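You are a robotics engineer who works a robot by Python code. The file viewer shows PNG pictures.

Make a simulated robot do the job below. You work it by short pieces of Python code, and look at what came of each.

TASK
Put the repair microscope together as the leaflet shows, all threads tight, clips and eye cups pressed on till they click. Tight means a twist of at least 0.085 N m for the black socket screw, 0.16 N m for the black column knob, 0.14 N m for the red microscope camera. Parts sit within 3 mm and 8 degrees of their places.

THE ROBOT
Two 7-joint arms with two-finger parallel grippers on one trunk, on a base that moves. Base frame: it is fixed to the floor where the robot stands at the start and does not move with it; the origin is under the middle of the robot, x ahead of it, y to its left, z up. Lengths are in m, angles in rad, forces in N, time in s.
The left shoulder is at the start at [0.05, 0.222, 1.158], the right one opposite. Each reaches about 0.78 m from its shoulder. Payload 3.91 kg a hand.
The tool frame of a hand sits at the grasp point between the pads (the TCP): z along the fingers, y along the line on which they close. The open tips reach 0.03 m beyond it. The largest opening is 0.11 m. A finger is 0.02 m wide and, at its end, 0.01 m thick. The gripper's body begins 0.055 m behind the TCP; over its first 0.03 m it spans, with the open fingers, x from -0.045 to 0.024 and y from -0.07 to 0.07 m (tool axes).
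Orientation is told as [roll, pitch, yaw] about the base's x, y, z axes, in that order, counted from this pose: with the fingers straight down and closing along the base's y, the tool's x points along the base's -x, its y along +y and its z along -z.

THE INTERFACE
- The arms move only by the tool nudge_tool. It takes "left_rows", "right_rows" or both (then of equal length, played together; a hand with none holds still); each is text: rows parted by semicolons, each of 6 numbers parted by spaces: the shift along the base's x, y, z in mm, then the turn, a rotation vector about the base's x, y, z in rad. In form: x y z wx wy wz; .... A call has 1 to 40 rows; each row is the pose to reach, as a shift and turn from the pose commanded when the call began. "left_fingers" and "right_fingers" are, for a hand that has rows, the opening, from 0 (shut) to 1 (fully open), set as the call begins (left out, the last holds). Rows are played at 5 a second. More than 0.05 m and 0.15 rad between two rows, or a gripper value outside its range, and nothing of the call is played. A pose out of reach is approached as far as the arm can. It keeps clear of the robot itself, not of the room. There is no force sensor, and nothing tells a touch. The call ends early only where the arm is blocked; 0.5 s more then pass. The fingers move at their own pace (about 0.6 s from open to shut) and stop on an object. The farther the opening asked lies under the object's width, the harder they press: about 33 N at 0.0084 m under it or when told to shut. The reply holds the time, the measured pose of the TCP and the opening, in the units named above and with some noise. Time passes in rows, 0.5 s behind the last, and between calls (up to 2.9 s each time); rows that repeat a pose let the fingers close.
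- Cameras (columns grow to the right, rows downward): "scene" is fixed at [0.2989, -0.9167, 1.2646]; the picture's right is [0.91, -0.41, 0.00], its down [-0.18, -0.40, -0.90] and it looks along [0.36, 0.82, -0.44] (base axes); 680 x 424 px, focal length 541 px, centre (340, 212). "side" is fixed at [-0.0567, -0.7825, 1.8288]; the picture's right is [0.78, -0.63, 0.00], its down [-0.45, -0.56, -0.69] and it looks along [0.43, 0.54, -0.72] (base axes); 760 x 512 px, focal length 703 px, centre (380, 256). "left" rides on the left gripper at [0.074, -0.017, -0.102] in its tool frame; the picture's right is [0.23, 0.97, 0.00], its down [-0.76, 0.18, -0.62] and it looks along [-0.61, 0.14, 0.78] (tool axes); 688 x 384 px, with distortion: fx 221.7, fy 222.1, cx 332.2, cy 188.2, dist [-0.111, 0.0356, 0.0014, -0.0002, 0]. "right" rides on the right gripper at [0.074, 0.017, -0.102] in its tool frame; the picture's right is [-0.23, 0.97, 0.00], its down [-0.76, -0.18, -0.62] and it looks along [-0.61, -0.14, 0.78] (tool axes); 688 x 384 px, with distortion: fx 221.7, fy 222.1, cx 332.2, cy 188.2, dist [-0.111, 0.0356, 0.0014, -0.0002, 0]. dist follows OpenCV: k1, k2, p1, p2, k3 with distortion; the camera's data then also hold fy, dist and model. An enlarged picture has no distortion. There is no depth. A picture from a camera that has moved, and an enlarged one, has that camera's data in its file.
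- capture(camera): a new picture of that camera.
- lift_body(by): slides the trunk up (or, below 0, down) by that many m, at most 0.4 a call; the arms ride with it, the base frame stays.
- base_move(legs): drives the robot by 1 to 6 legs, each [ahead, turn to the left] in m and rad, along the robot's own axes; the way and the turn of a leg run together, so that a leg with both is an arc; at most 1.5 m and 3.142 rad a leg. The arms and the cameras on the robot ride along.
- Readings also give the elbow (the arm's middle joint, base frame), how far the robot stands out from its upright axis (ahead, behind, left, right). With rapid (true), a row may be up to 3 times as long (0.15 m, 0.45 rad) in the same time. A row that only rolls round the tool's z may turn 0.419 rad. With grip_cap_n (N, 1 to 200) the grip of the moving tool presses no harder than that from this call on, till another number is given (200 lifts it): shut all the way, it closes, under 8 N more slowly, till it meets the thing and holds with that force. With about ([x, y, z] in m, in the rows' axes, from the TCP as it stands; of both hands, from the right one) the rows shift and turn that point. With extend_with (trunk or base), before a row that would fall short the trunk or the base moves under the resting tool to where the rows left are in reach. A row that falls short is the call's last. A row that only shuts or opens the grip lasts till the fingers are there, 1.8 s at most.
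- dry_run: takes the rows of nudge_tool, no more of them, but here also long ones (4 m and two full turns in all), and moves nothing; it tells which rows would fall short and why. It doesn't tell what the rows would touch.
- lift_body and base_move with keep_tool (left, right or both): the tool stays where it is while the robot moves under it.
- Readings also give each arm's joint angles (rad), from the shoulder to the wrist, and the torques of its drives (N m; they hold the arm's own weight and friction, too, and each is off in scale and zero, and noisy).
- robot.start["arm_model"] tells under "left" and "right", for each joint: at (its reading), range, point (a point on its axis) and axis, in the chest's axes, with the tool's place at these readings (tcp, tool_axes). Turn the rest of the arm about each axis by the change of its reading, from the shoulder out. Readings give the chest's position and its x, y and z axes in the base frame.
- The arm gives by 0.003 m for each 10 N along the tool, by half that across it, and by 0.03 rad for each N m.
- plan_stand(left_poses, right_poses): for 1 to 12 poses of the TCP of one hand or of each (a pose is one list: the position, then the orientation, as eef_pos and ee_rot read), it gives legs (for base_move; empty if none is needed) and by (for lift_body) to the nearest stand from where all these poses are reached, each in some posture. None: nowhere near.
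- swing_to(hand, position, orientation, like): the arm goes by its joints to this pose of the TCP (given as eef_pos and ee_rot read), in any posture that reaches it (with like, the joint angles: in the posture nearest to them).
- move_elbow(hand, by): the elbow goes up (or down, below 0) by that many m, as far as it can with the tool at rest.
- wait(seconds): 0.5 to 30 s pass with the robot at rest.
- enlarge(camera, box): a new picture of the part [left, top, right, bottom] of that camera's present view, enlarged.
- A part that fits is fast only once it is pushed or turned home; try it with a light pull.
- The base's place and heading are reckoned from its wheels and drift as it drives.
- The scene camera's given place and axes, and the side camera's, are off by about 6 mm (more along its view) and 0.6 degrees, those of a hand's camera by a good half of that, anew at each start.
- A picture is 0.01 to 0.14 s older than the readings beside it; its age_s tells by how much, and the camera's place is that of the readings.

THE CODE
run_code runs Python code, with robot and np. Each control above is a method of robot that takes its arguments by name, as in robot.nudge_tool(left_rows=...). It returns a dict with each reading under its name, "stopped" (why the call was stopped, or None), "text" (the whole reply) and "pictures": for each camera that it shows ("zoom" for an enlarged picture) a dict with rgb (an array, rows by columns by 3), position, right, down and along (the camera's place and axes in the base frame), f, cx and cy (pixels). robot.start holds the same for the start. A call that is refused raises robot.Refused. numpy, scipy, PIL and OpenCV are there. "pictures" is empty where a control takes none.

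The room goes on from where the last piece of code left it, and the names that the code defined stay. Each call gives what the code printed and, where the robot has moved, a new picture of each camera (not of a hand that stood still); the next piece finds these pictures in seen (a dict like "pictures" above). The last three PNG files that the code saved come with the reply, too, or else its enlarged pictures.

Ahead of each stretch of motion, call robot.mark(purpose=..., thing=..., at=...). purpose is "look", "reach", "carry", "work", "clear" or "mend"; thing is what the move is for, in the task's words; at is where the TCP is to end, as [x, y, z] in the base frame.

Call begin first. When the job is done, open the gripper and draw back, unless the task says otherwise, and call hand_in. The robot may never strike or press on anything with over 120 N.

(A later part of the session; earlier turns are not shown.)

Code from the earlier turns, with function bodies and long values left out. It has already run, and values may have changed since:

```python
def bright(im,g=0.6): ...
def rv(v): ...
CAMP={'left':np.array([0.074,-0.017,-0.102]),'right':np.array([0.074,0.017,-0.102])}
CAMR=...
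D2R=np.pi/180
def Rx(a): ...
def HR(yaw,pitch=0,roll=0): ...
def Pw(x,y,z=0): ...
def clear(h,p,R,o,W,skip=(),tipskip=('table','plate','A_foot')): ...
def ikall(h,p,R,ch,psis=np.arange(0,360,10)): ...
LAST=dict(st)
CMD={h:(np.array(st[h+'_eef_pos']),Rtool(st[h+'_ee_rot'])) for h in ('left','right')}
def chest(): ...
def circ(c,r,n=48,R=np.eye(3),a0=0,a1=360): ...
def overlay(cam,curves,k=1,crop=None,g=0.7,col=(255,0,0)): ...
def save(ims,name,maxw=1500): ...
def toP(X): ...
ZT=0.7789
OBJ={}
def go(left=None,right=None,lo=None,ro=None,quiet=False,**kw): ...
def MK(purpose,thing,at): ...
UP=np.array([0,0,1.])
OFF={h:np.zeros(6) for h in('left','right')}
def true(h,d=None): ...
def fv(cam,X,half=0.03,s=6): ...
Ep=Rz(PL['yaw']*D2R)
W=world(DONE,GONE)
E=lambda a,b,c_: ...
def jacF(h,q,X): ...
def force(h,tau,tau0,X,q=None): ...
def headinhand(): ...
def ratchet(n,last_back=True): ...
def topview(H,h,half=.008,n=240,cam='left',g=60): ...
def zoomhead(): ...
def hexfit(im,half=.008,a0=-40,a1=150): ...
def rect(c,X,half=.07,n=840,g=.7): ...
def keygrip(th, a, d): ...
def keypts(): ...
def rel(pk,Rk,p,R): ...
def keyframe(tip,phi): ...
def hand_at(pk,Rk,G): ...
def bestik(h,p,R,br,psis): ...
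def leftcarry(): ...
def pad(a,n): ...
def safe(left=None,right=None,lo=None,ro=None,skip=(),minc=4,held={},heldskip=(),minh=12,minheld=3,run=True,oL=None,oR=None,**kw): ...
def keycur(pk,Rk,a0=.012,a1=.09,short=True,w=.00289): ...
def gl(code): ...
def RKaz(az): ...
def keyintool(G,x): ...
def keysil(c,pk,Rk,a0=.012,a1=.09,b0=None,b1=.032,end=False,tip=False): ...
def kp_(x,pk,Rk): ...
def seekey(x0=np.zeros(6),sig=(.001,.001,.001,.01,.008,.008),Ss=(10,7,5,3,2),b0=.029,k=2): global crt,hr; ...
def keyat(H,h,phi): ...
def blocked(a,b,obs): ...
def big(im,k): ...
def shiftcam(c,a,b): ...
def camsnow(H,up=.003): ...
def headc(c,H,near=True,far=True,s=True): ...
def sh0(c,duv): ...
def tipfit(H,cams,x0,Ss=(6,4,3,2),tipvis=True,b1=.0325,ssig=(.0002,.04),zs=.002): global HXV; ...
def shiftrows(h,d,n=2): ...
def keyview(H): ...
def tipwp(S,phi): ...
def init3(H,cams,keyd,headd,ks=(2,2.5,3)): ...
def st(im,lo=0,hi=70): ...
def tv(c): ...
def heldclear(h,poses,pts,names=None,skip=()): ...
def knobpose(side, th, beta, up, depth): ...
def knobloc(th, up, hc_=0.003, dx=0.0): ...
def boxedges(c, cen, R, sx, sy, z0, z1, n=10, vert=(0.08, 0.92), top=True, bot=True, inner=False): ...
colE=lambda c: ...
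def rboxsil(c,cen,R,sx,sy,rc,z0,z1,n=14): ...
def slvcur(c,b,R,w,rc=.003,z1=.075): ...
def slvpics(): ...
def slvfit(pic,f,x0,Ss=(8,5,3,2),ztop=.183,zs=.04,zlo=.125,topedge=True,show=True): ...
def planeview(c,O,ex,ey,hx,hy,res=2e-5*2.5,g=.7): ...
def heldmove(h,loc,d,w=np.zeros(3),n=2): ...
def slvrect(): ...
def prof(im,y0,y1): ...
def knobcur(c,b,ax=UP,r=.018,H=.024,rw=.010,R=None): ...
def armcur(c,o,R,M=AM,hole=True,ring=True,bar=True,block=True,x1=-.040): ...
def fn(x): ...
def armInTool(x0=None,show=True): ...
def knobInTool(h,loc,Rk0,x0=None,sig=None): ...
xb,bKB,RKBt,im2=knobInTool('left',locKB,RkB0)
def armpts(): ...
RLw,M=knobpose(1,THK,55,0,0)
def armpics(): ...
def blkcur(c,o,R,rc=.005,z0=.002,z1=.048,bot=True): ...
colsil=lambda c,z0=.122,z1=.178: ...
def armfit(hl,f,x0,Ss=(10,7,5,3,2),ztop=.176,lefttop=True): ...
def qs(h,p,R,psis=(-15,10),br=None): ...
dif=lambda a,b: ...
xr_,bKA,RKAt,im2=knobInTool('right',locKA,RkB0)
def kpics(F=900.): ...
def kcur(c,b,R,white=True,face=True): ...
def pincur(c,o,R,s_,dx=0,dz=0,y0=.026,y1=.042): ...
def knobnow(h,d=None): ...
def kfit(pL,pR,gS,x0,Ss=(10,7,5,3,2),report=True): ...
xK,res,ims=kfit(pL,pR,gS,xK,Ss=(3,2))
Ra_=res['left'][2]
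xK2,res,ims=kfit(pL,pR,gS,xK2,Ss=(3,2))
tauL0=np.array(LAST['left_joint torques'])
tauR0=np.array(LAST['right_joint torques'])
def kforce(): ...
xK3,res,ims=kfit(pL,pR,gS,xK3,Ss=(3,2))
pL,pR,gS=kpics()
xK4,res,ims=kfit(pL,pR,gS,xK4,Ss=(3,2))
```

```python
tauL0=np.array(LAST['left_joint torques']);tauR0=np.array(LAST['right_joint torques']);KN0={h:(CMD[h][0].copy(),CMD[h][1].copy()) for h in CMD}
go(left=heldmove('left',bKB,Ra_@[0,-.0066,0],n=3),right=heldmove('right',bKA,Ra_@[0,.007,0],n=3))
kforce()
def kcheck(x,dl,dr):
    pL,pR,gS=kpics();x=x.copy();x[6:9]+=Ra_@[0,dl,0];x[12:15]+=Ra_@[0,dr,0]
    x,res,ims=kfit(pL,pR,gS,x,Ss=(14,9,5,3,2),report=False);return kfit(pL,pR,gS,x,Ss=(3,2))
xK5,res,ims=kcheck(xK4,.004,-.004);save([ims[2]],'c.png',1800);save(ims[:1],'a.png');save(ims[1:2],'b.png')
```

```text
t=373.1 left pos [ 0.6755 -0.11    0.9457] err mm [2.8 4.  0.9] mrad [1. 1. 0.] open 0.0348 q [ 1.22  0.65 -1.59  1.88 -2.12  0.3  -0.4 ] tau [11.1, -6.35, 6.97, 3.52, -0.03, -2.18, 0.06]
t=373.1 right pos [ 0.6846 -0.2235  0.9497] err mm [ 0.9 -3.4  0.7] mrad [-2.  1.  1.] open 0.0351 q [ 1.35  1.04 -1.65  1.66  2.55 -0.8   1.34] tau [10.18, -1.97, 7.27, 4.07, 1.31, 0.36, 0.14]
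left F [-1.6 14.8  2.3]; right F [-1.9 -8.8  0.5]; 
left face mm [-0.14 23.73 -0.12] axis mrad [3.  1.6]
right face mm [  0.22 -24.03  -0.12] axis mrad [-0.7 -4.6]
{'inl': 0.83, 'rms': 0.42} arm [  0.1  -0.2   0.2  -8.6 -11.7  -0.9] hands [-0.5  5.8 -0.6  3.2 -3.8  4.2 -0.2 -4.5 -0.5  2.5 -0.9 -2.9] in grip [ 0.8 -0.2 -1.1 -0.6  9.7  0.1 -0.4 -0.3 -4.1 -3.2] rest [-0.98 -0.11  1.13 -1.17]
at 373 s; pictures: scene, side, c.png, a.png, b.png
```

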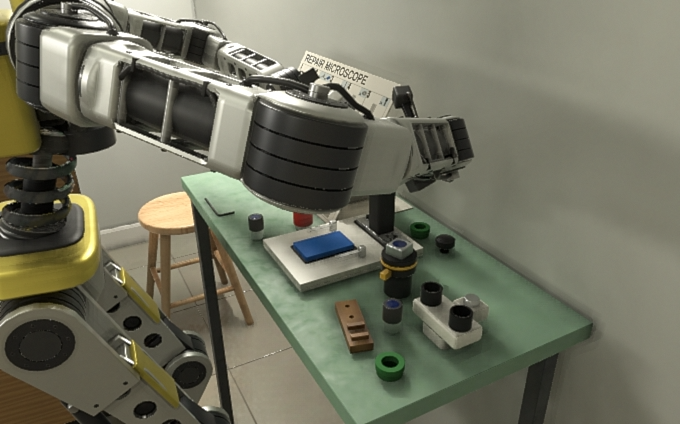

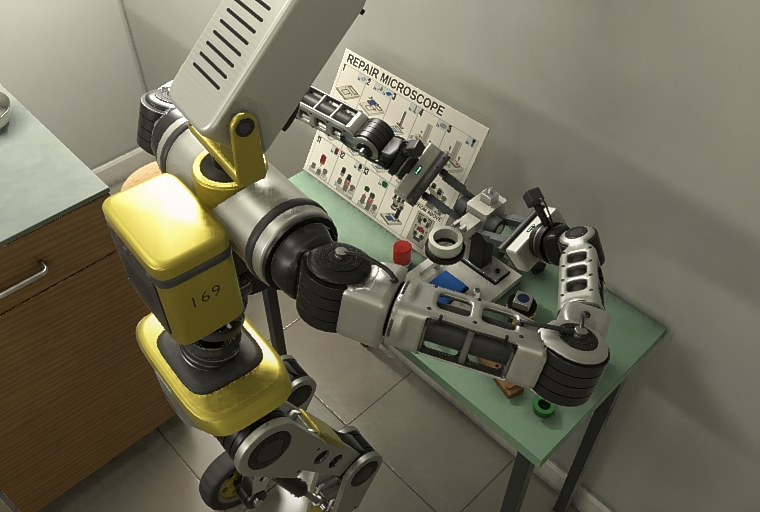

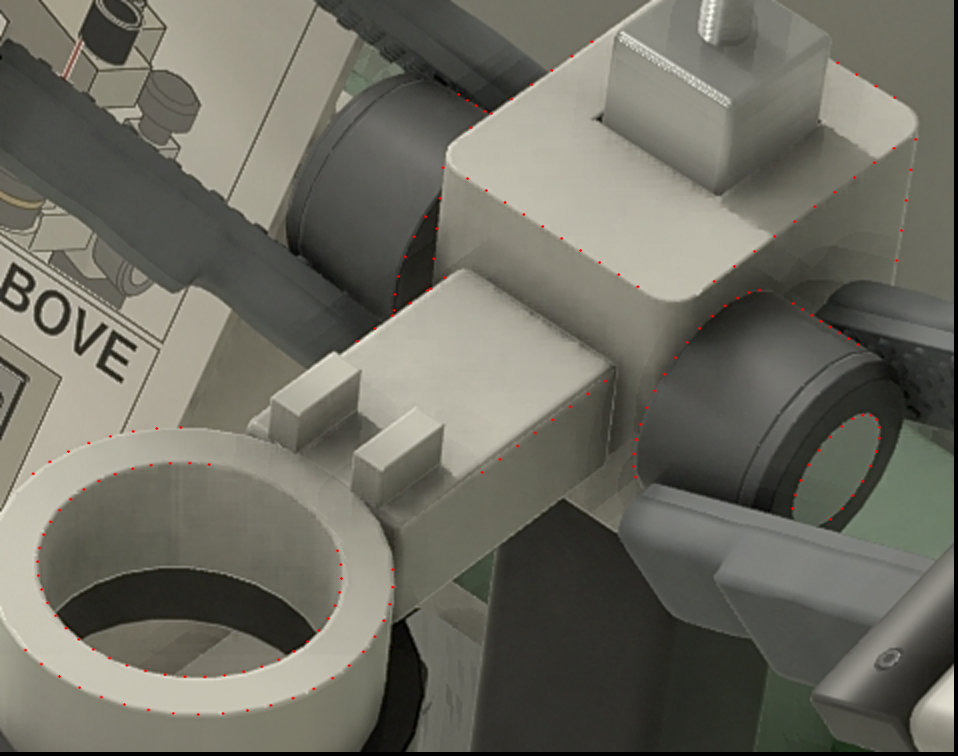

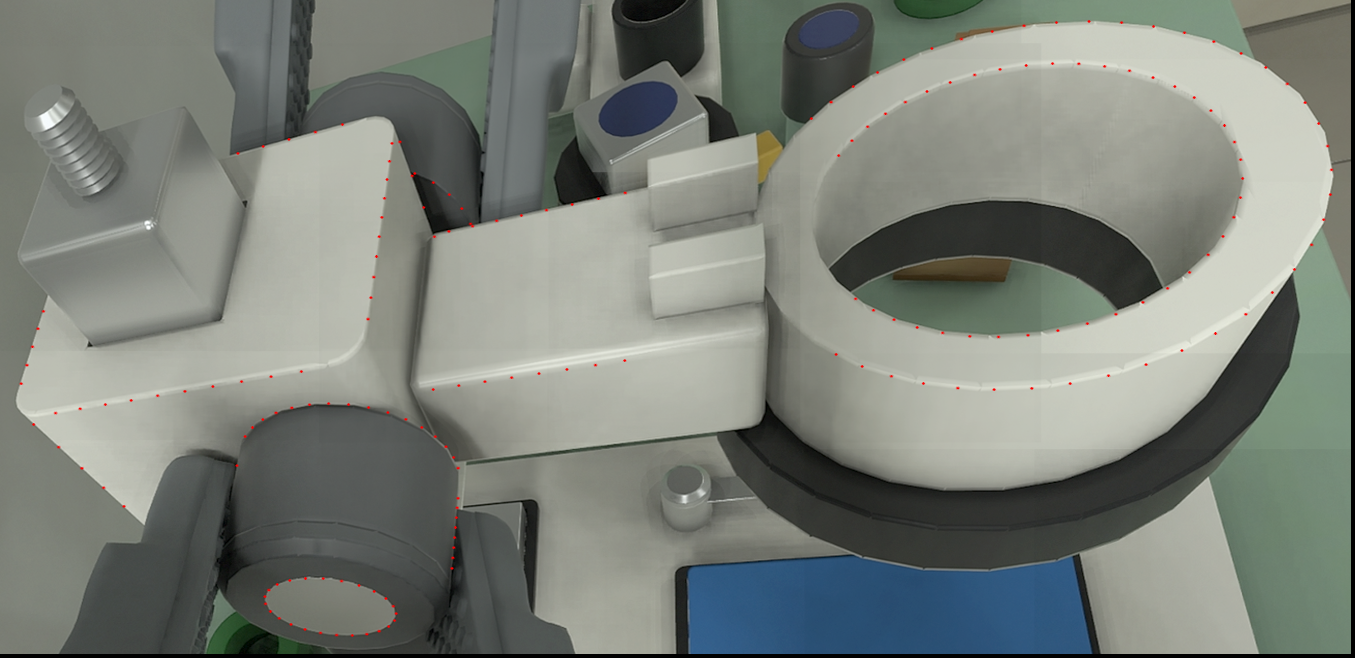

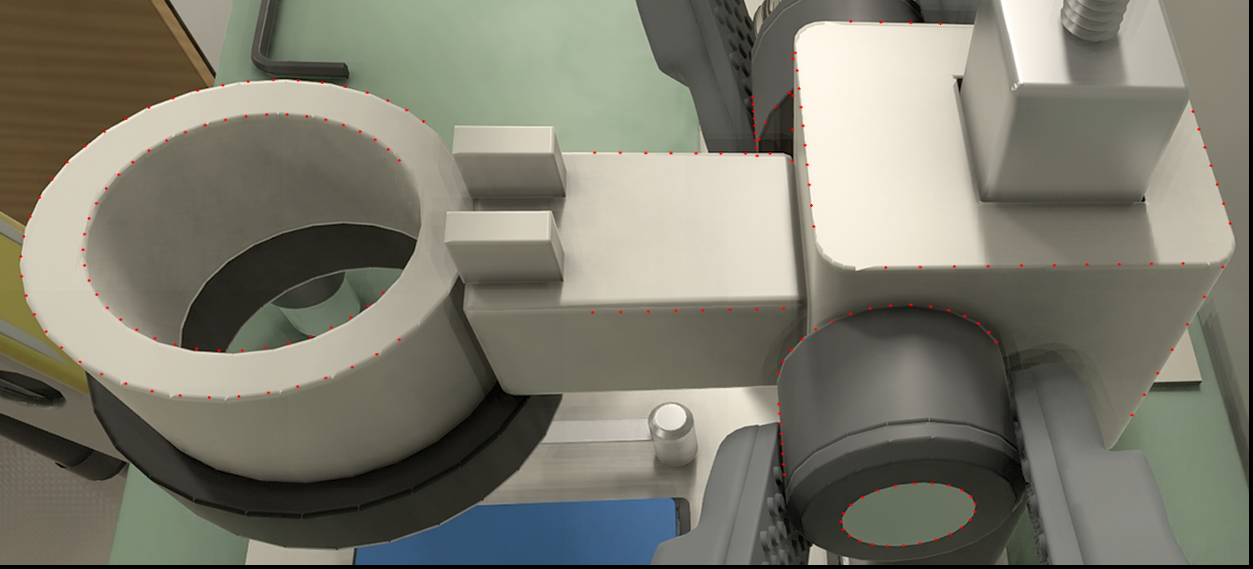

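```python
MK('work','focus knobs, light pull',KN0['right'][0])
go(left=heldmove('left',bKB,Ra_@[0,.0066,0],n=3),right=heldmove('right',bKA,Ra_@[0,-.007,0],n=3))
kforce()
xK6,res,ims=kcheck(xK4,-.001,.001);save([ims[2]],'c.png',1800)
```

```text
t=374.0 left pos [ 0.6727 -0.1081  0.9453] err mm [ 0.5 -0.7  0.5] mrad [-3. -0. -2.] open 0.0348 q [ 1.22  0.65 -1.59  1.88 -2.11  0.3  -0.41] tau [11.47, -0.15, 6.0, 2.26, 0.2, -1.1, 0.01]
t=374.0 right pos [ 0.684  -0.2257  0.9494] err mm [-0.3  1.4  0.4] mrad [-2.  1.  1.] open 0.0351 q [ 1.35  1.04 -1.65  1.66  2.55 -0.81  1.33] tau [9.23, 1.99, 7.19, 1.42, 0.88, 0.02, 0.05]
left F [ 2.3 -3.  -0. ]; right F [ 0.6  0.8 -0.7]; 
left face mm [-0.38 24.93  0.2 ] axis mrad [ 3.6 -2. ]
right face mm [  0.03 -26.11   0.02] axis mrad [ 2.1 -1. ]
{'inl': 0.83, 'rms': 0.4} arm [  0.1  -0.2   0.2  -4.7 -11.4  -1.4] hands [-0.2  0.4 -0.3  2.7 -5.   2.3 -0.7  0.4 -0.7  2.7  0.1 -0.8] in grip [ 0.9 -0.2 -1.2 -0.7  8.4  0.2 -0.4 -0.4 -4.3 -3.2] rest [-0.9  -0.17  1.13 -1.17]
at 374 s; pictures: scene, side, c.png
```

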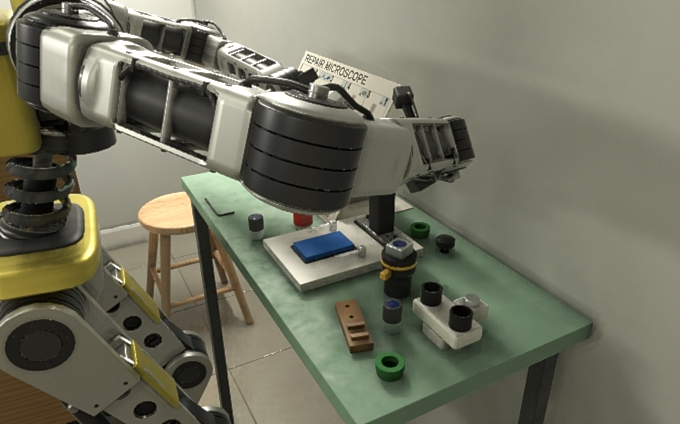

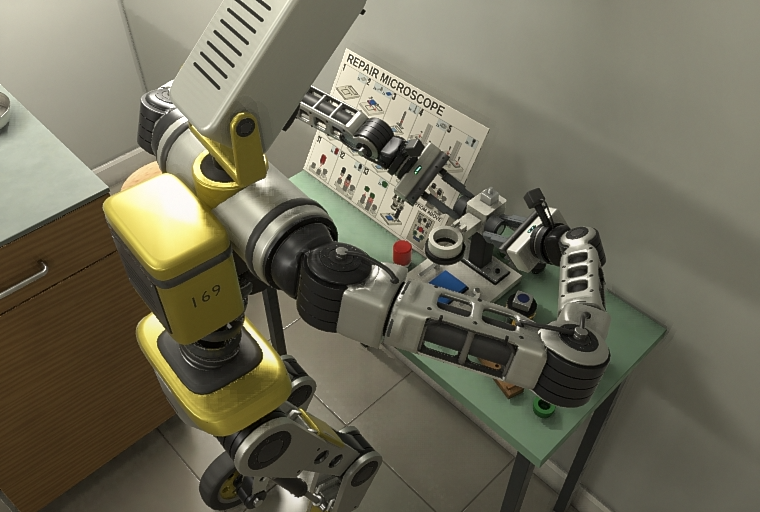

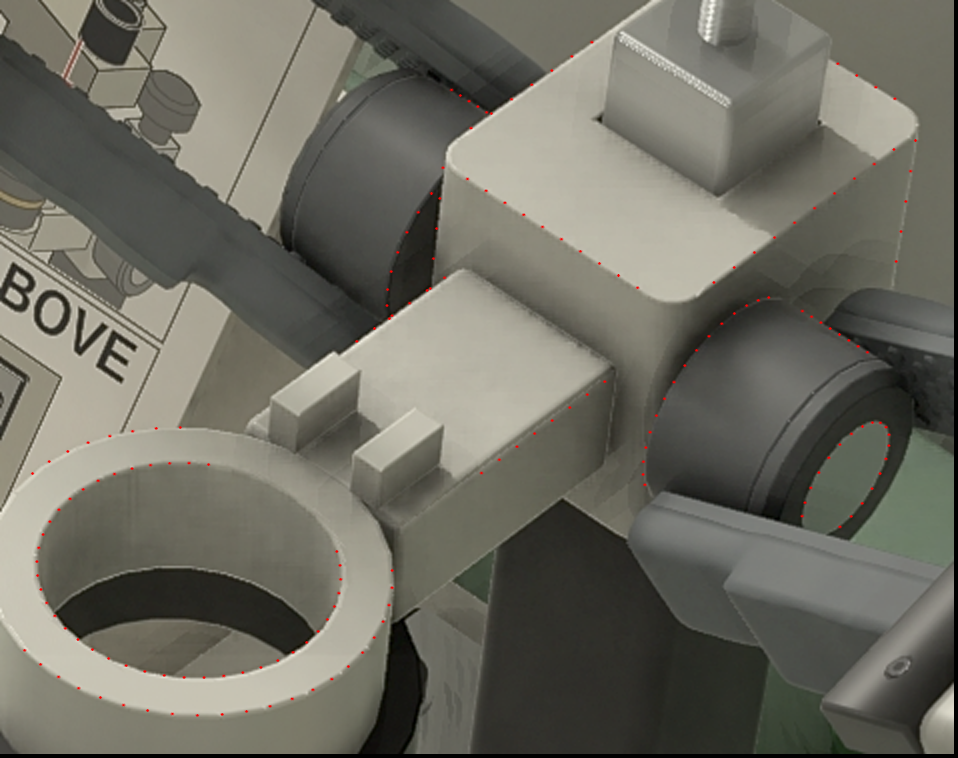

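```python
Lf=W['leaf'];cands=[]
g=fv('side',Lf['p'],.23,5)
v=planeview(g,Lf['p']-Lf['R'][:,0]*.003,-Lf['R'][:,1],-Lf['R'][:,2],.201,.147,2.4e-4,.9);save([v],'a.png',1800)
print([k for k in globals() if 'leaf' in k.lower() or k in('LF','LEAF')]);import os;print(os.listdir('.'))
```

```text
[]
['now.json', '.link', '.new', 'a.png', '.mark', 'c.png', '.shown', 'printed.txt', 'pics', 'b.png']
at 374 s; pictures: a.png
```

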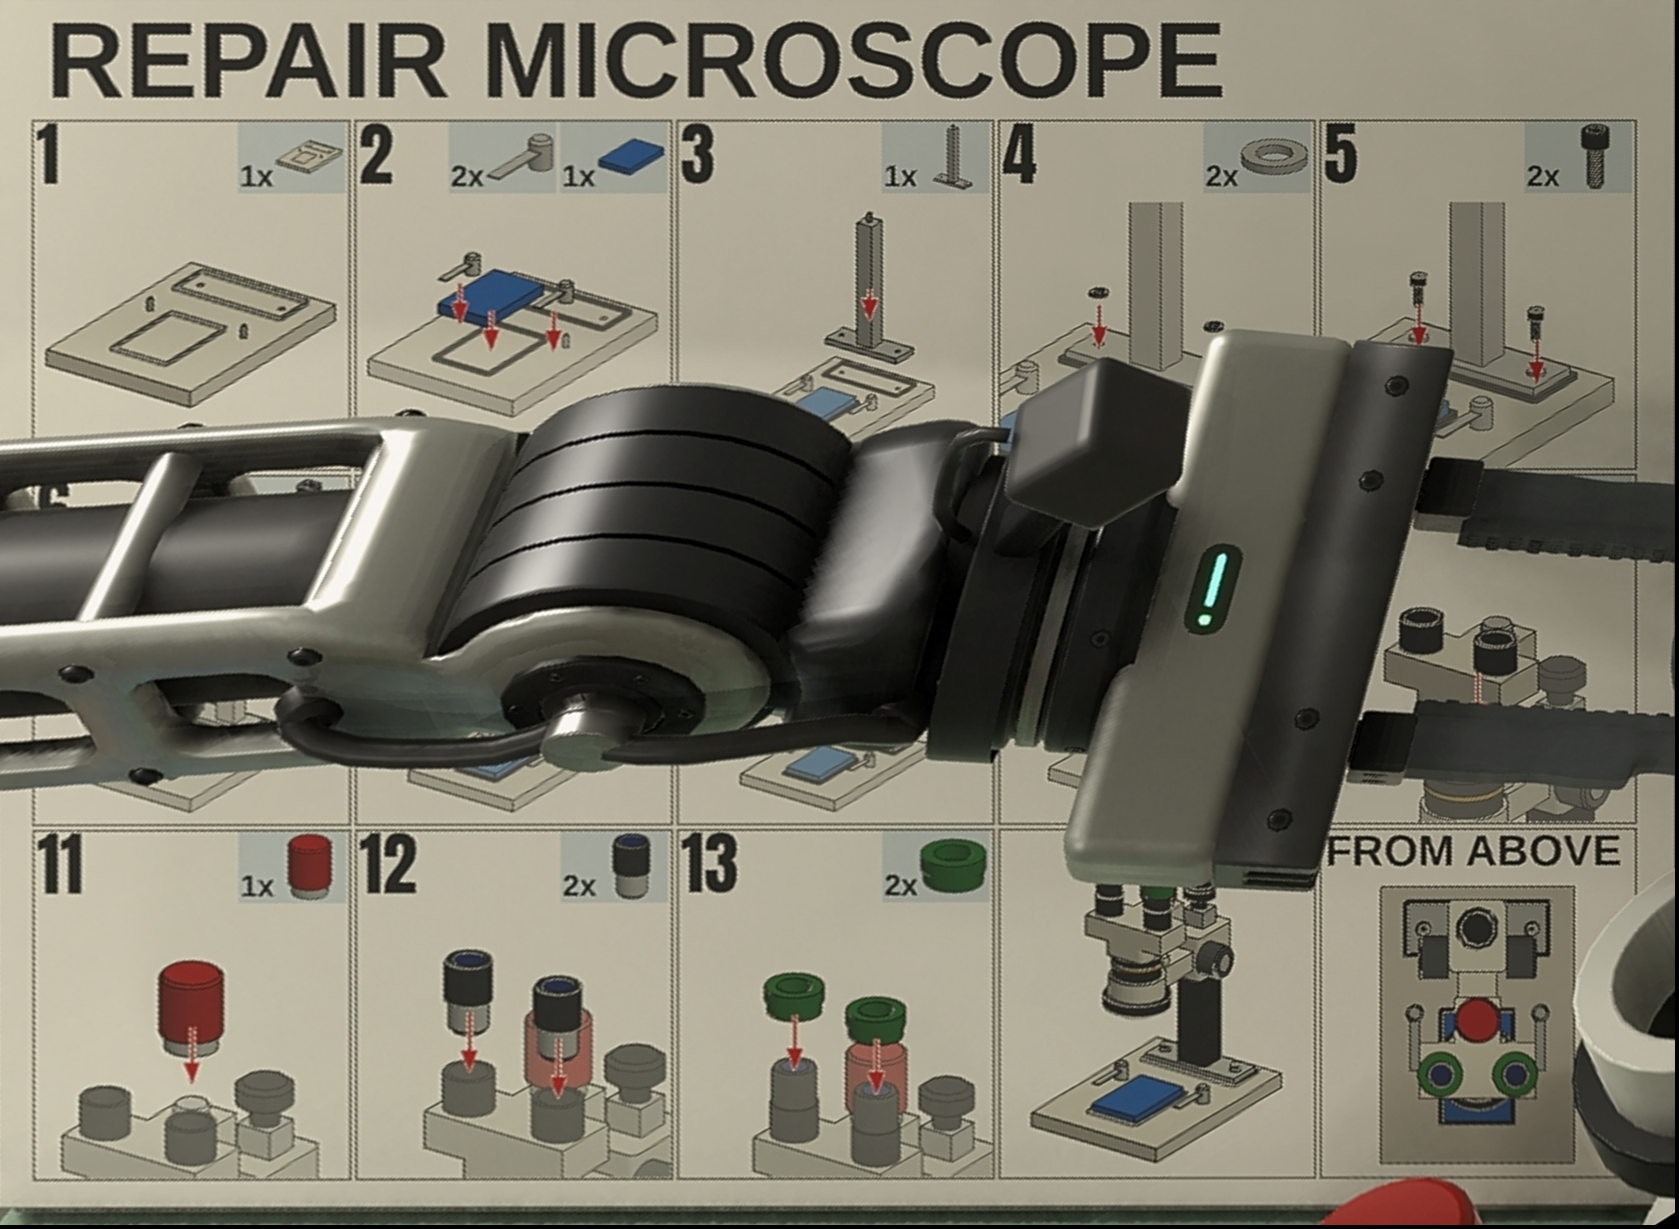

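```python
MK('work','focus knobs, press home',true('right')[0]+Ep[:,1]*.002)
go(left=heldmove('left',bKB,Ra_@[0,-.0075,0],n=3),right=heldmove('right',bKA,Ra_@[0,.011,0],n=3))
kforce()
xK7,res,ims=kcheck(xK5,.001,-.004)
```

```text
t=374.9 left pos [ 0.6737 -0.1098  0.9458] err mm [0.9 5.1 1. ] mrad [ 1. -2.  1.] open 0.0348 q [ 1.22  0.65 -1.59  1.88 -2.12  0.3  -0.41] tau [11.88, -8.88, 6.6, 3.46, 0.26, -2.58, 0.01]
t=374.9 right pos [ 0.6834 -0.225   0.9483] err mm [ 0.  -8.9 -0.7] mrad [-6. -2. -4.] open 0.0351 q [ 1.35  1.04 -1.65  1.66  2.54 -0.8   1.35] tau [10.06, -6.42, 8.09, 5.61, 1.77, 0.45, 0.21]
left F [-3.2 22.1  3.8]; right F [ -3.8 -17.4   1.2]; 
left face mm [-0.28 23.74 -0.04] axis mrad [1.4 2.9]
right face mm [ -0.02 -23.99  -0.11] axis mrad [-2.7 -4.4]
{'inl': 0.83, 'rms': 0.41} arm [  0.1  -0.2   0.2  -9.2 -11.2  -2.8] hands [-0.7  6.8 -0.4  4.6 -4.1  4.2 -0.2 -8.4 -0.5 -0.1 -1.1 -7. ] in grip [ 0.8 -0.2 -1.1 -0.6 10.2  0.1 -0.4 -0.3 -3.7 -1.3] rest [-0.93 -0.09  1.13 -1.17]
at 375 s; pictures: scene, side, 1601_zoom.png, 1602_zoom.png, 1603_zoom.png
```

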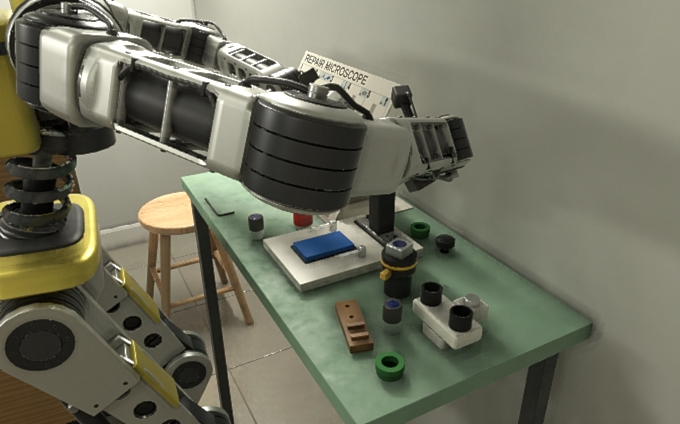

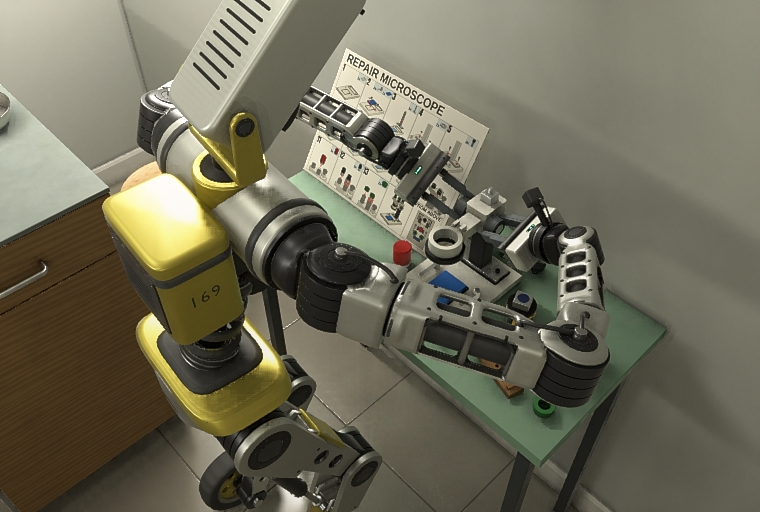

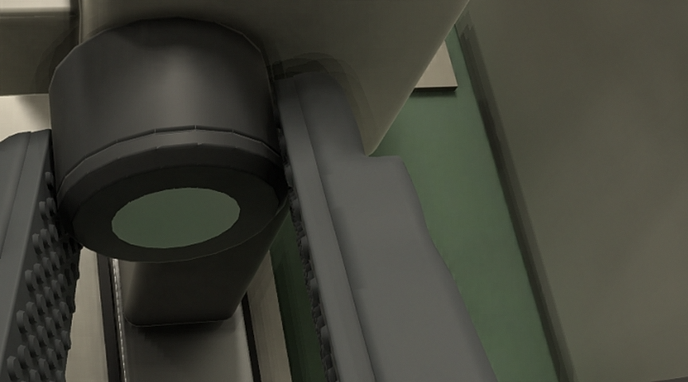

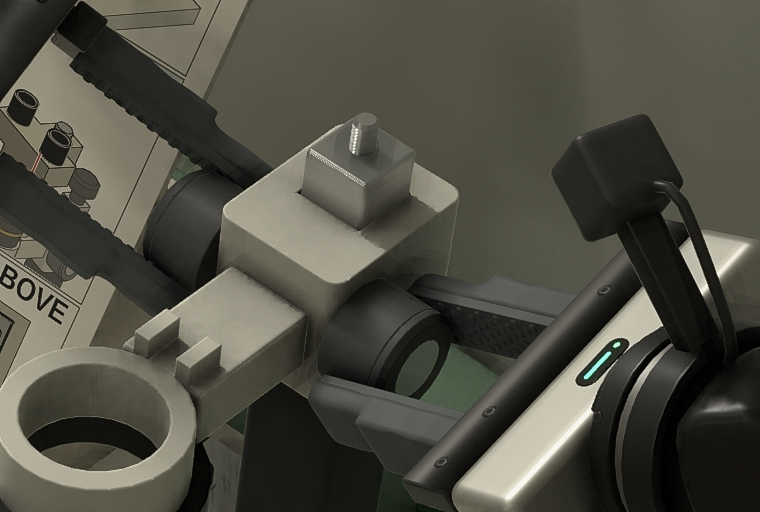

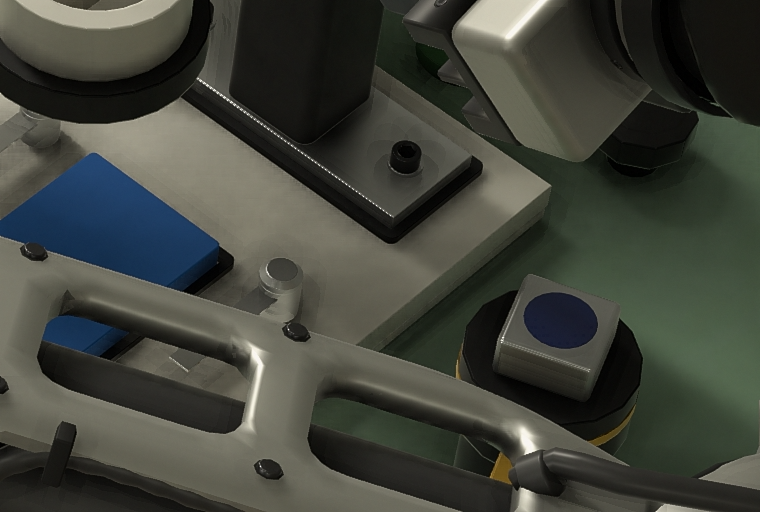

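```python
print(LAST['time_s'],[(h,np.round(Ra_.T@(CMD[h][0]-KN0[h][0])*1000,1)) for h in CMD])
MK('work','focus knobs, light pull',KN0['right'][0])
go(left=heldmove('left',bKB,Ra_@[0,.008,0],n=3),right=heldmove('right',bKA,Ra_@[0,-.0106,0],n=3))
kforce()
xK8,res,ims=kcheck(xK6,0,0);save([ims[2]],'c.png',1800)
```

```text
374.9 [('left', array([ 0. , -7.5, -0. ])), ('right', array([ 0., 11., -0.]))]
t=375.9 left pos [ 0.6739 -0.1073  0.9442] err mm [ 1.8 -0.4 -0.6] mrad [-2. -2. -1.] open 0.0348 q [ 1.22  0.66 -1.6   1.88 -2.1   0.3  -0.42] tau [11.69, 0.18, 6.26, 2.08, 0.03, -1.21, 0.08]
t=375.9 right pos [ 0.6842 -0.2253  0.9501] err mm [-0.1  1.4  1.1] mrad [-2.  0.  2.] open 0.0351 q [ 1.34  1.05 -1.64  1.66  2.54 -0.81  1.34] tau [9.3, 2.2, 7.12, 1.8, 0.86, 0.07, 0.04]
left F [ 1.5 -3.  -0.6]; right F [ 0.6  0.6 -0.6]; 
left face mm [-0.19 26.16  0.06] axis mrad [ 0.6 -1.8]
right face mm [ -0.08 -25.94   0.05] axis mrad [ 5.6 -3.4]
{'inl': 0.84, 'rms': 0.42} arm [  0.1  -0.3   0.2  -5.1 -13.   -4.9] hands [-0.   1.2 -0.5  2.9 -5.   1.9 -0.9  0.2 -0.6  2.1 -0.4 -1.6] in grip [ 0.9 -0.2 -1.2 -1.   8.9  0.2 -0.4 -0.4 -4.3 -0.5] rest [-0.93 -0.15  1.13 -1.17]
at 376 s; pictures: scene, side, c.png
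```

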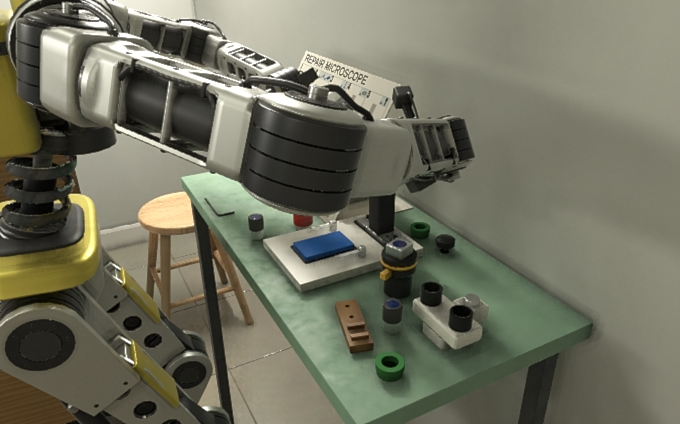

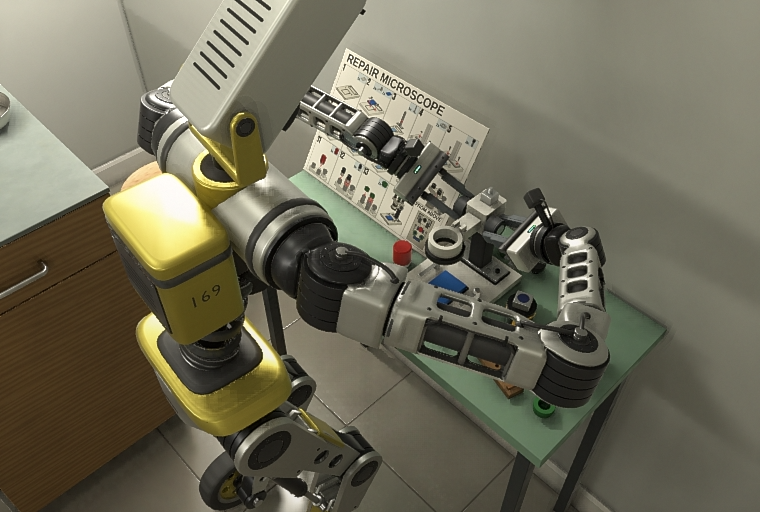

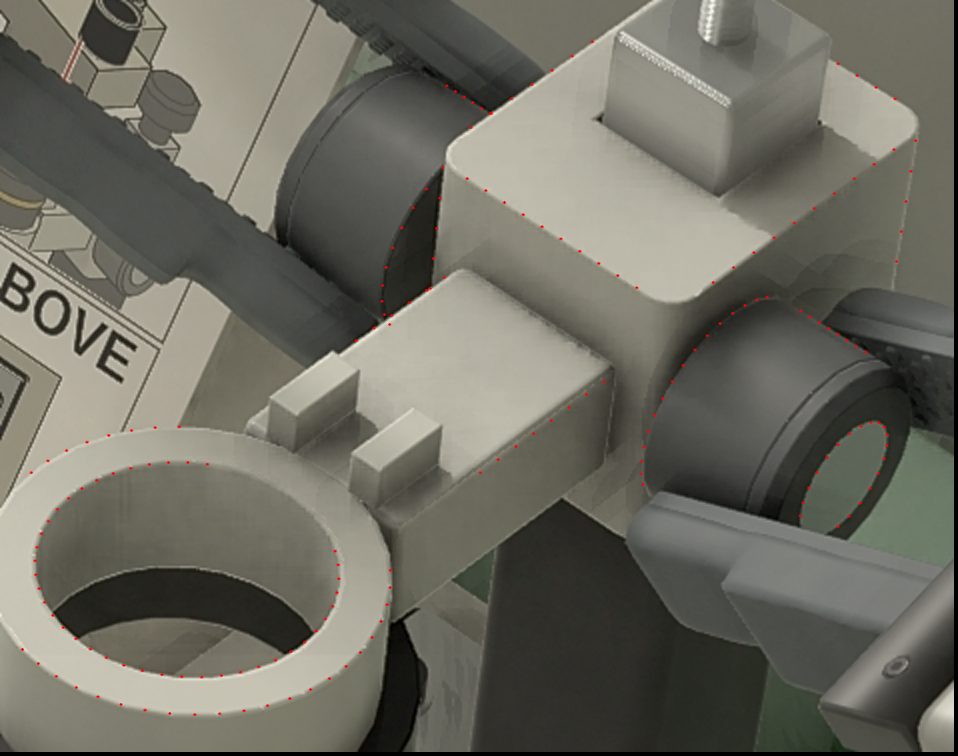

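```python
MK('work','focus knobs, push home',true('right')[0]+Ep[:,1]*.002)
go(left=heldmove('left',bKB,Ra_@[0,-.0031,0],n=2),right=heldmove('right',bKA,Ra_@[0,.003,0],n=2))
pL,pR,gS=kpics();x=xK8.copy();x[6:9]+=Ra_@[0,.001,0];x[12:15]+=Ra_@[0,-.001,0]
x,res,ims=kfit(pL,pR,gS,x,Ss=(10,6,3,2),report=False);x,res,ims=kfit(pL,pR,gS,x,Ss=(3,2));g0=gS
if abs(res['left'][0][1])<.0244 and abs(res['right'][0][1])<.0244:
    MK('clear','focus knobs',true('right')[0])
    go(left=[CMD['left']],right=[CMD['right']],lo=.05,ro=.05)
    g1=fv('side',Pw(.05,0,.15),.085);save([big(bright(g1['rgb']),1.5),big(dif(g1,g0),1.5)],'a.png',1800)
```

```text
t=376.5 left pos [ 0.673  -0.1095  0.9447] err mm [ 0.6  0.5 -0.1] mrad [ 1. -0.  1.] open 0.0348 q [ 1.22  0.65 -1.59  1.88 -2.11  0.3  -0.41] tau [11.34, -1.47, 6.58, 2.29, 0.11, -1.21, 0.04]
t=376.5 right pos [ 0.6843 -0.2239  0.9478] err mm [ 0.3 -0.2 -1.2] mrad [-3.  1. -0.] open 0.0351 q [ 1.34  1.04 -1.64  1.66  2.54 -0.8   1.34] tau [9.71, 1.62, 6.94, 2.33, 0.89, 0.11, 0.08]
left face mm [-0.28 23.75 -0.  ] axis mrad [2.6 1.4]
right face mm [  0.22 -24.03  -0.22] axis mrad [ 1.3 -6.4]
{'inl': 0.84, 'rms': 0.42} arm [  0.1  -0.2   0.2  -8.2 -12.7  -3.1] hands [-0.2  1.9 -0.4  3.6 -4.5  2.  -0.6 -0.9 -0.7  0.9 -0.8 -4.1] in grip [ 0.8 -0.2 -1.1 -1.   9.6  0.2 -0.4 -0.4 -3.9  0.6] rest [-0.95 -0.12  1.13 -1.17]
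t=377.1 left pos [ 0.6737 -0.1107  0.9459] err mm [ 1.3 -0.7  1.1] mrad [-2.  1. -1.] open 0.0499 q [ 1.21  0.65 -1.58  1.88 -2.12  0.31 -0.41] tau [11.32, -0.6, 6.54, 1.78, 0.0, -1.24, 0.0]
t=377.1 right pos [ 0.6846 -0.2229  0.9485] err mm [ 0.6  0.8 -0.5] mrad [-3.  1. -0.] open 0.0499 q [ 1.34  1.04 -1.64  1.67  2.54 -0.8   1.35] tau [9.74, 1.29, 6.77, 1.69, 0.74, 0.09, 0.06]
at 377 s; pictures: scene, right, left, side, a.png
```

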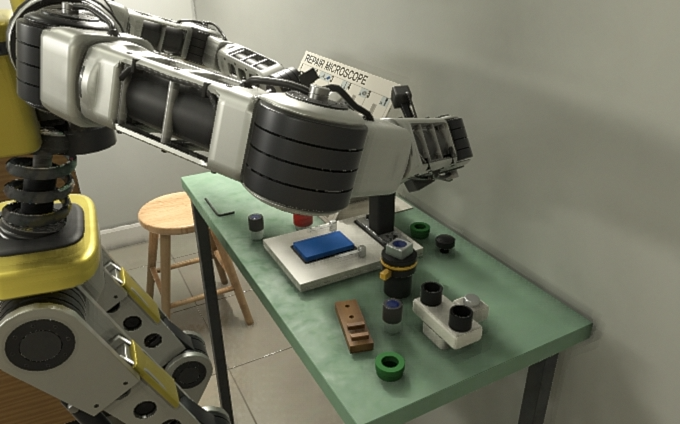

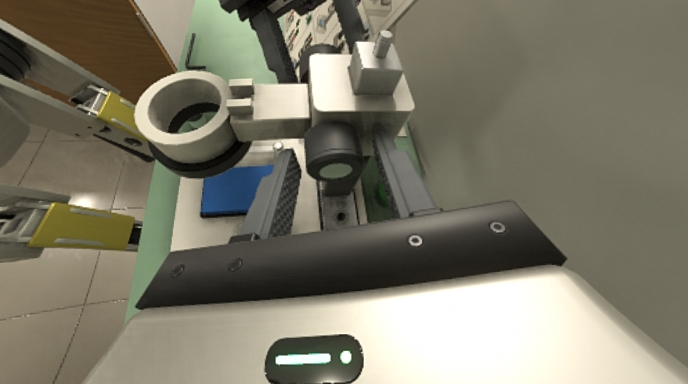

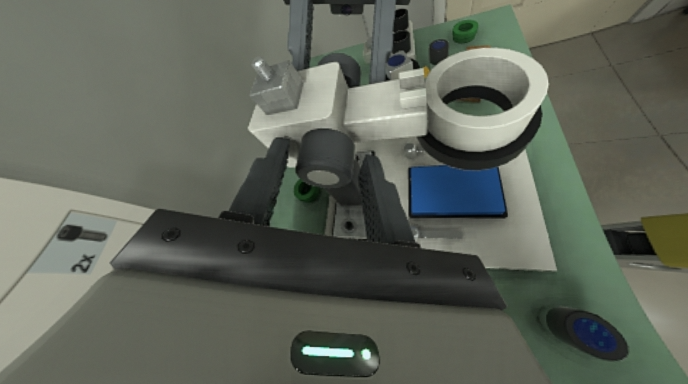

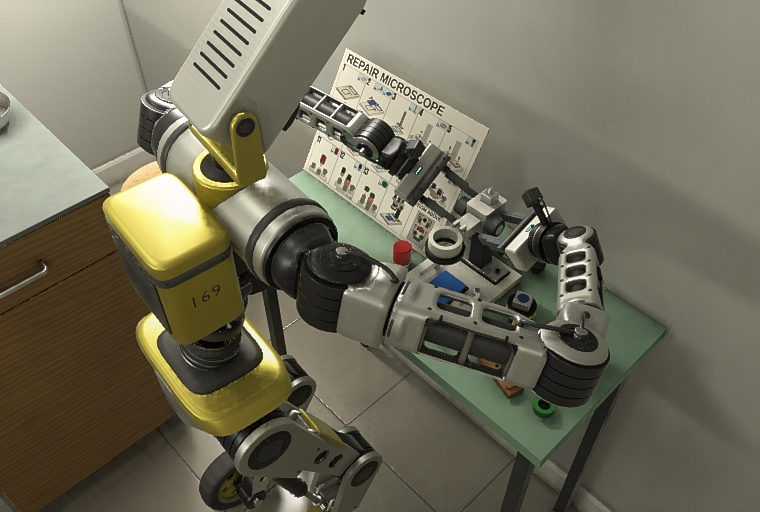

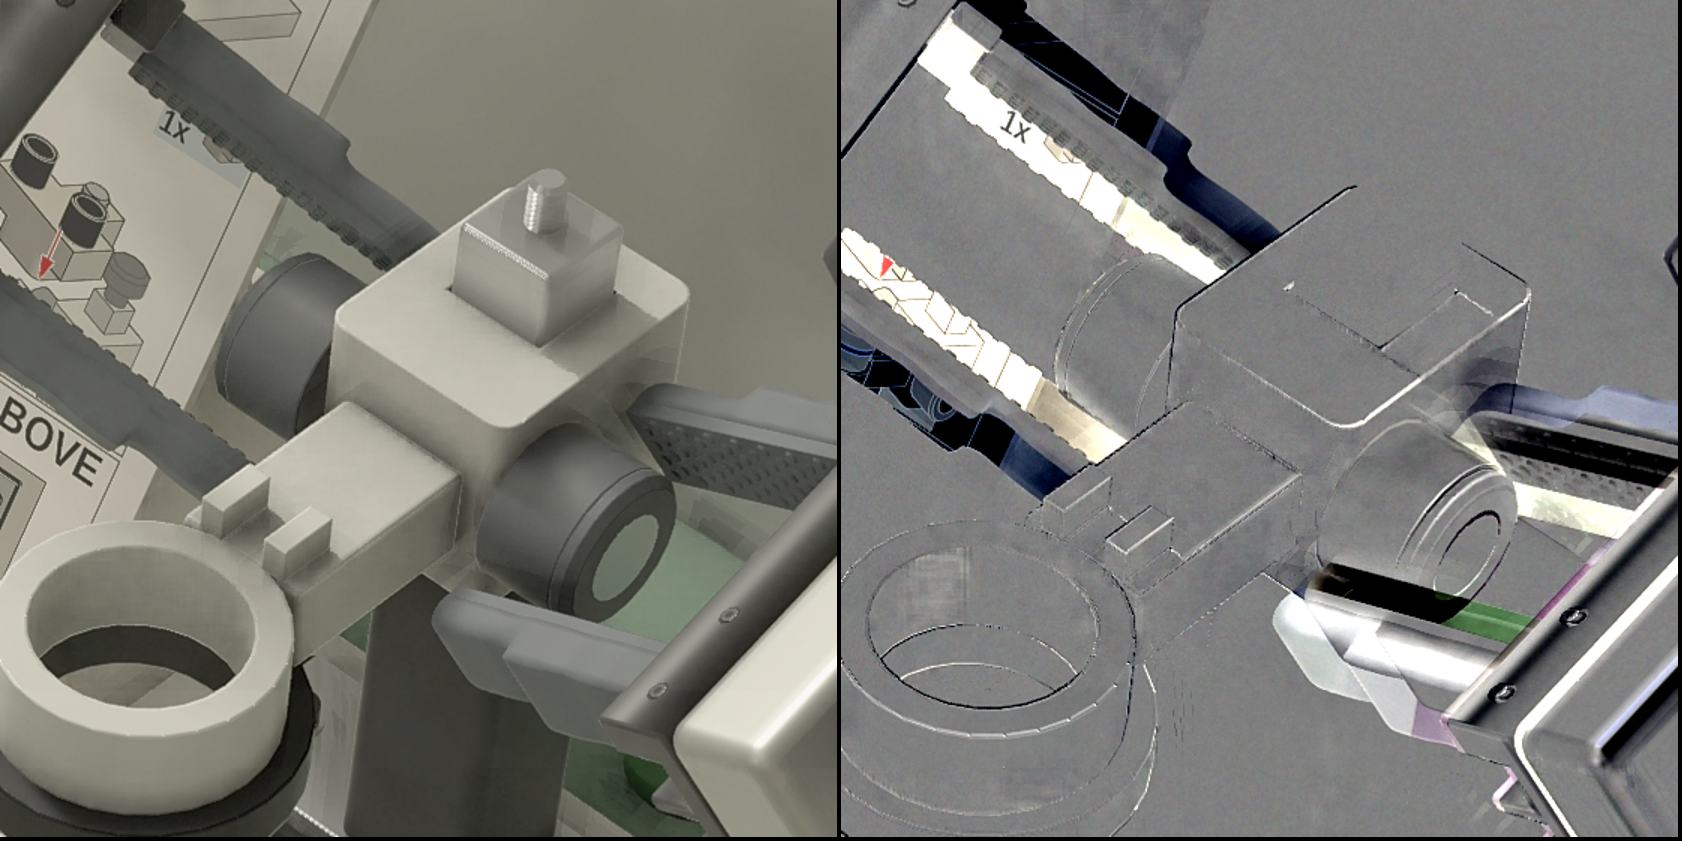

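```python
W.pop('A_pins');OFF['left']=OFF['left']+xK4[6:12];OFF['right']=OFF['right']+xK4[12:18]
for nm,s_ in(('A_knobL',1),('A_knobR',-1)): W[nm]=dict(k='cyl',p=Pw(.056,s_*.0362,.1433),R=Ep@Rx(np.pi/2),h=np.array([.018,.0122]))
ck=W['cknob']['p'].copy();ck[2]=ZT;print(W['cknob'],OBJ['cknob']);ch=chest()
for yw in range(-120,241,20):
    R=HR(yw);p=ck+UP*.041;print(yw,clear('right',p,R,.05,W,('cknob',)),clear('right',p+UP*.05,R,.05,W,('cknob',))[0],qs('right',p,R,(5,)))
for pit in (0,10,20):
  R=rv(Ep[:,0]*-pit*D2R)@RLw
  for S in ((.02,.13,.2),(.0,.13,.22),(.0,.14,.2)):
    p=Pw(*S)-R@bKB;n=[((Pw(*X)-p)@R-CAMP['left'])@CAMR['left'] for X in((.08,0,.2),(-.035,0,.155),(-.035,0,.2),(.01,0,.24))]
    print(pit,S,'cam',toP(p+R@CAMP['left']),[np.round(a[:2]/a[2],2) for a in n],clear('left',p,R,.05,W),qs('left',p,R,(-15,5)))
```

```text
{'k': 'cyl', 'p': array([ 0.7907, -0.2394,  0.7925]), 'R': array([[1., 0., 0.],
       [0., 1., 0.],
       [0., 0., 1.]]), 'h': array([0.017 , 0.0136])} [ 0.7907 -0.2394  0.8041  0.0166  0.7924]
-120 (np.float64(-20.9), 'cam', 'wall') -20.9 [[0.9, 1.5, -1.3, 2.7]]
-100 (np.float64(4.1), 'body', 'wall') 4.1 [[0.9, 1.5, -1.3, 2.3]]
-80 (np.float64(6.4), 'body', 'wall') 6.4 [[0.9, 1.5, -1.3, 2.0]]
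-60 (np.float64(3.5), 'body', 'wall') 3.5 [[0.9, 1.5, -1.3, 1.6]]
-40 (np.float64(-11.8), 'cam', 'A_armblk') -2.9 [[0.9, 1.5, -1.3, 1.3]]
-20 (np.float64(-14.2), 'cam', 'A_armblk') -3.7 [[0.9, 1.5, -1.3, 0.9]]
0 (np.float64(-6.1), 'cam', 'A_knobR') 13.2 [[0.9, 1.5, -1.3, 0.6]]
20 (np.float64(12.4), 'wrist', 'wall') 12.4 [[0.9, 1.5, -1.3, 0.2]]
40 (np.float64(12.5), 'body', 'wall') 12.5 [[0.9, 1.5, -1.3, -0.1]]
60 (np.float64(4.7), 'body', 'wall') 4.7 [[0.9, 1.5, -1.3, -0.5]]
80 (np.float64(4.1), 'body', 'wall') 4.1 [[0.9, 1.5, -1.3, -0.8]]
100 (np.float64(6.4), 'body', 'wall') 6.4 [[0.9, 1.5, -1.3, -1.1]]
120 (np.float64(3.5), 'body', 'wall') 3.5 [[0.9, 1.5, -1.3, -1.5]]
140 (np.float64(-2.1), 'cam', 'wall') -2.1 [[0.9, 1.5, -1.3, -1.8]]
160 (np.float64(-25.2), 'cam', 'wall') -25.2 [[0.9, 1.5, -1.3, -2.2]]
180 (np.float64(-37.5), 'cam', 'wall') -37.5 [[0.9, 1.5, -1.3, -2.5]]
200 (np.float64(-38.5), 'cam', 'wall') -38.5 [[0.9, 1.5, -1.3, -2.9]]
220 (np.float64(-35.7), 'cam', 'wall') -35.7 []
240 (np.float64(-20.9), 'cam', 'wall') -20.9 [[0.9, 1.5, -1.3, 2.7]]
0 (0.02, 0.13, 0.2) cam [-0.0362  0.2148  0.3103] [array([-0.17, -0.68]), array([ 0.41, -0.65]), array([ 0.39, -0.9 ]), array([ 0.07, -1.07])] (np.float64(77.8), 'tip', 'leaf') [[2.2, -1.7, 0.5, -0.9], [2.2, -1.7, 0.2, -0.8]]
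0 (0.0, 0.13, 0.22) cam [-0.0562  0.2148  0.3303] [array([-0.19, -0.57]), array([ 0.32, -0.55]), array([ 0.29, -0.74]), array([ 0.  , -0.87])] (np.float64(105.2), 'tip', 'leaf') [[2.3, -1.8, 0.6, -0.8], [2.3, -1.8, 0.3, -0.6]]
0 (0.0, 0.14, 0.2) cam [-0.0562  0.2248  0.3103] [array([-0.23, -0.68]), array([ 0.31, -0.66]), array([ 0.27, -0.88]), array([-0.04, -1.04])] (np.float64(95.2), 'tip', 'leaf') [[2.3, -1.8, 0.5, -0.9], [2.3, -1.8, 0.2, -0.7]]
10 (0.02, 0.13, 0.2) cam [-0.0362  0.2326  0.2939] [array([-0.12, -0.58]), array([ 0.41, -0.53]), array([ 0.4 , -0.76]), array([ 0.11, -0.92])] (np.float64(76.7), 'tip', 'leaf') [[2.2, -1.5, 0.4, -1.2], [2.2, -0.4, 0.1, -2.1]]
10 (0.0, 0.13, 0.22) cam [-0.0562  0.2326  0.3139] [array([-0.15, -0.49]), array([ 0.33, -0.44]), array([ 0.31, -0.62]), array([ 0.05, -0.75])] (np.float64(104.0), 'tip', 'leaf') [[2.3, -1.6, 0.4, -1.0], [2.3, -1.2, 0.0, -1.3]]
10 (0.0, 0.14, 0.2) cam [-0.0562  0.2426  0.2939] [array([-0.18, -0.58]), array([ 0.32, -0.54]), array([ 0.29, -0.74]), array([ 0.02, -0.89])] (np.float64(94.0), 'tip', 'leaf') [[2.2, -1.5, 0.3, -1.2], [2.2, -0.3, 0.1, -2.3]]
20 (0.02, 0.13, 0.2) cam [-0.0362  0.2474  0.2747] [array([-0.08, -0.49]), array([ 0.42, -0.42]), array([ 0.41, -0.63]), array([ 0.15, -0.78])] (np.float64(75.4), 'tip', 'leaf') [[2.1, -0.7, 0.2, -1.9], [2.1, 0.8, 0.2, 3.0]]
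20 (0.0, 0.13, 0.22) cam [-0.0562  0.2474  0.2947] [array([-0.12, -0.4 ]), array([ 0.34, -0.33]), array([ 0.32, -0.51]), array([ 0.08, -0.64])] (np.float64(101.8), 'tip', 'A_armring') [[2.2, -1.0, 0.2, -1.7], [2.2, 0.9, 0.2, 2.8]]
20 (0.0, 0.14, 0.2) cam [-0.0562  0.2574  0.2747] [array([-0.13, -0.49]), array([ 0.33, -0.42]), array([ 0.31, -0.62]), array([ 0.07, -0.76])] (np.float64(92.8), 'tip', 'leaf') [[2.2, -0.7, 0.2, -2.0], [2.2, 0.8, 0.3, 2.9]]
at 377 s; pictures: none, as the robot has not moved
```

```python
ims=[]
for h,cam in(('right','side'),('right','scene'),('left','side')):
    p,R=true(h);Wc=p-R[:,2]*.19;f=fv(cam,Wc,.085,4);d=f['position']-Wc;d/=np.linalg.norm(d);e1=np.cross(d,UP);e1/=np.linalg.norm(e1);e2=np.cross(d,e1)
    J,A=jacF(h,LAST[h+'_joint angles'],Wc);a6=A[5];u=R[:,2];Rd=np.array([u,np.cross(a6,u),a6]).T
    ims.append(overlay(f,[circ(Wc,.052,60,np.array([e1,e2,d]).T)]+[circ(Wc+a6*s_*.032,.035,40,Rd) for s_ in(1,-1)],1.3))
save(ims,'a.png',1800);print(W['wall'])
p=ck+UP*.041;R=HR(35);a=[a for a in ikall('right',p,R,ch,[5]) if a[3][5]<0][0];print(a,jacF('right',a[3],p)[1])
```

```text
{'k': 'box', 'p': array([ 1.0432, -0.087 ,  1.248 ]), 'R': array([[ 0.9965, -0.0837,  0.    ],
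       [ 0.0837,  0.9965,  0.    ],
       [ 0.    ,  0.    ,  1.    ]]), 'h': array([0.2 , 1.5 , 1.25])}
(np.float64(0.706873643985108), 6, 4, array([ 1.3362,  0.3551, -1.6633,  0.9247,  1.4967, -1.3003, -0.0142]), array([ 0.5502, -0.3786,  1.0883])) [[ 0.0069 -1.      0.    ]
 [-0.2323 -0.0016 -0.9726]
 [ 0.9143 -0.3414 -0.2178]
 [ 0.262   0.0884  0.961 ]
 [ 0.7972  0.5415 -0.2672]
 [ 0.5619 -0.8272  0.    ]
 [-0.     -0.     -1.    ]]
at 377 s; pictures: a.png
```

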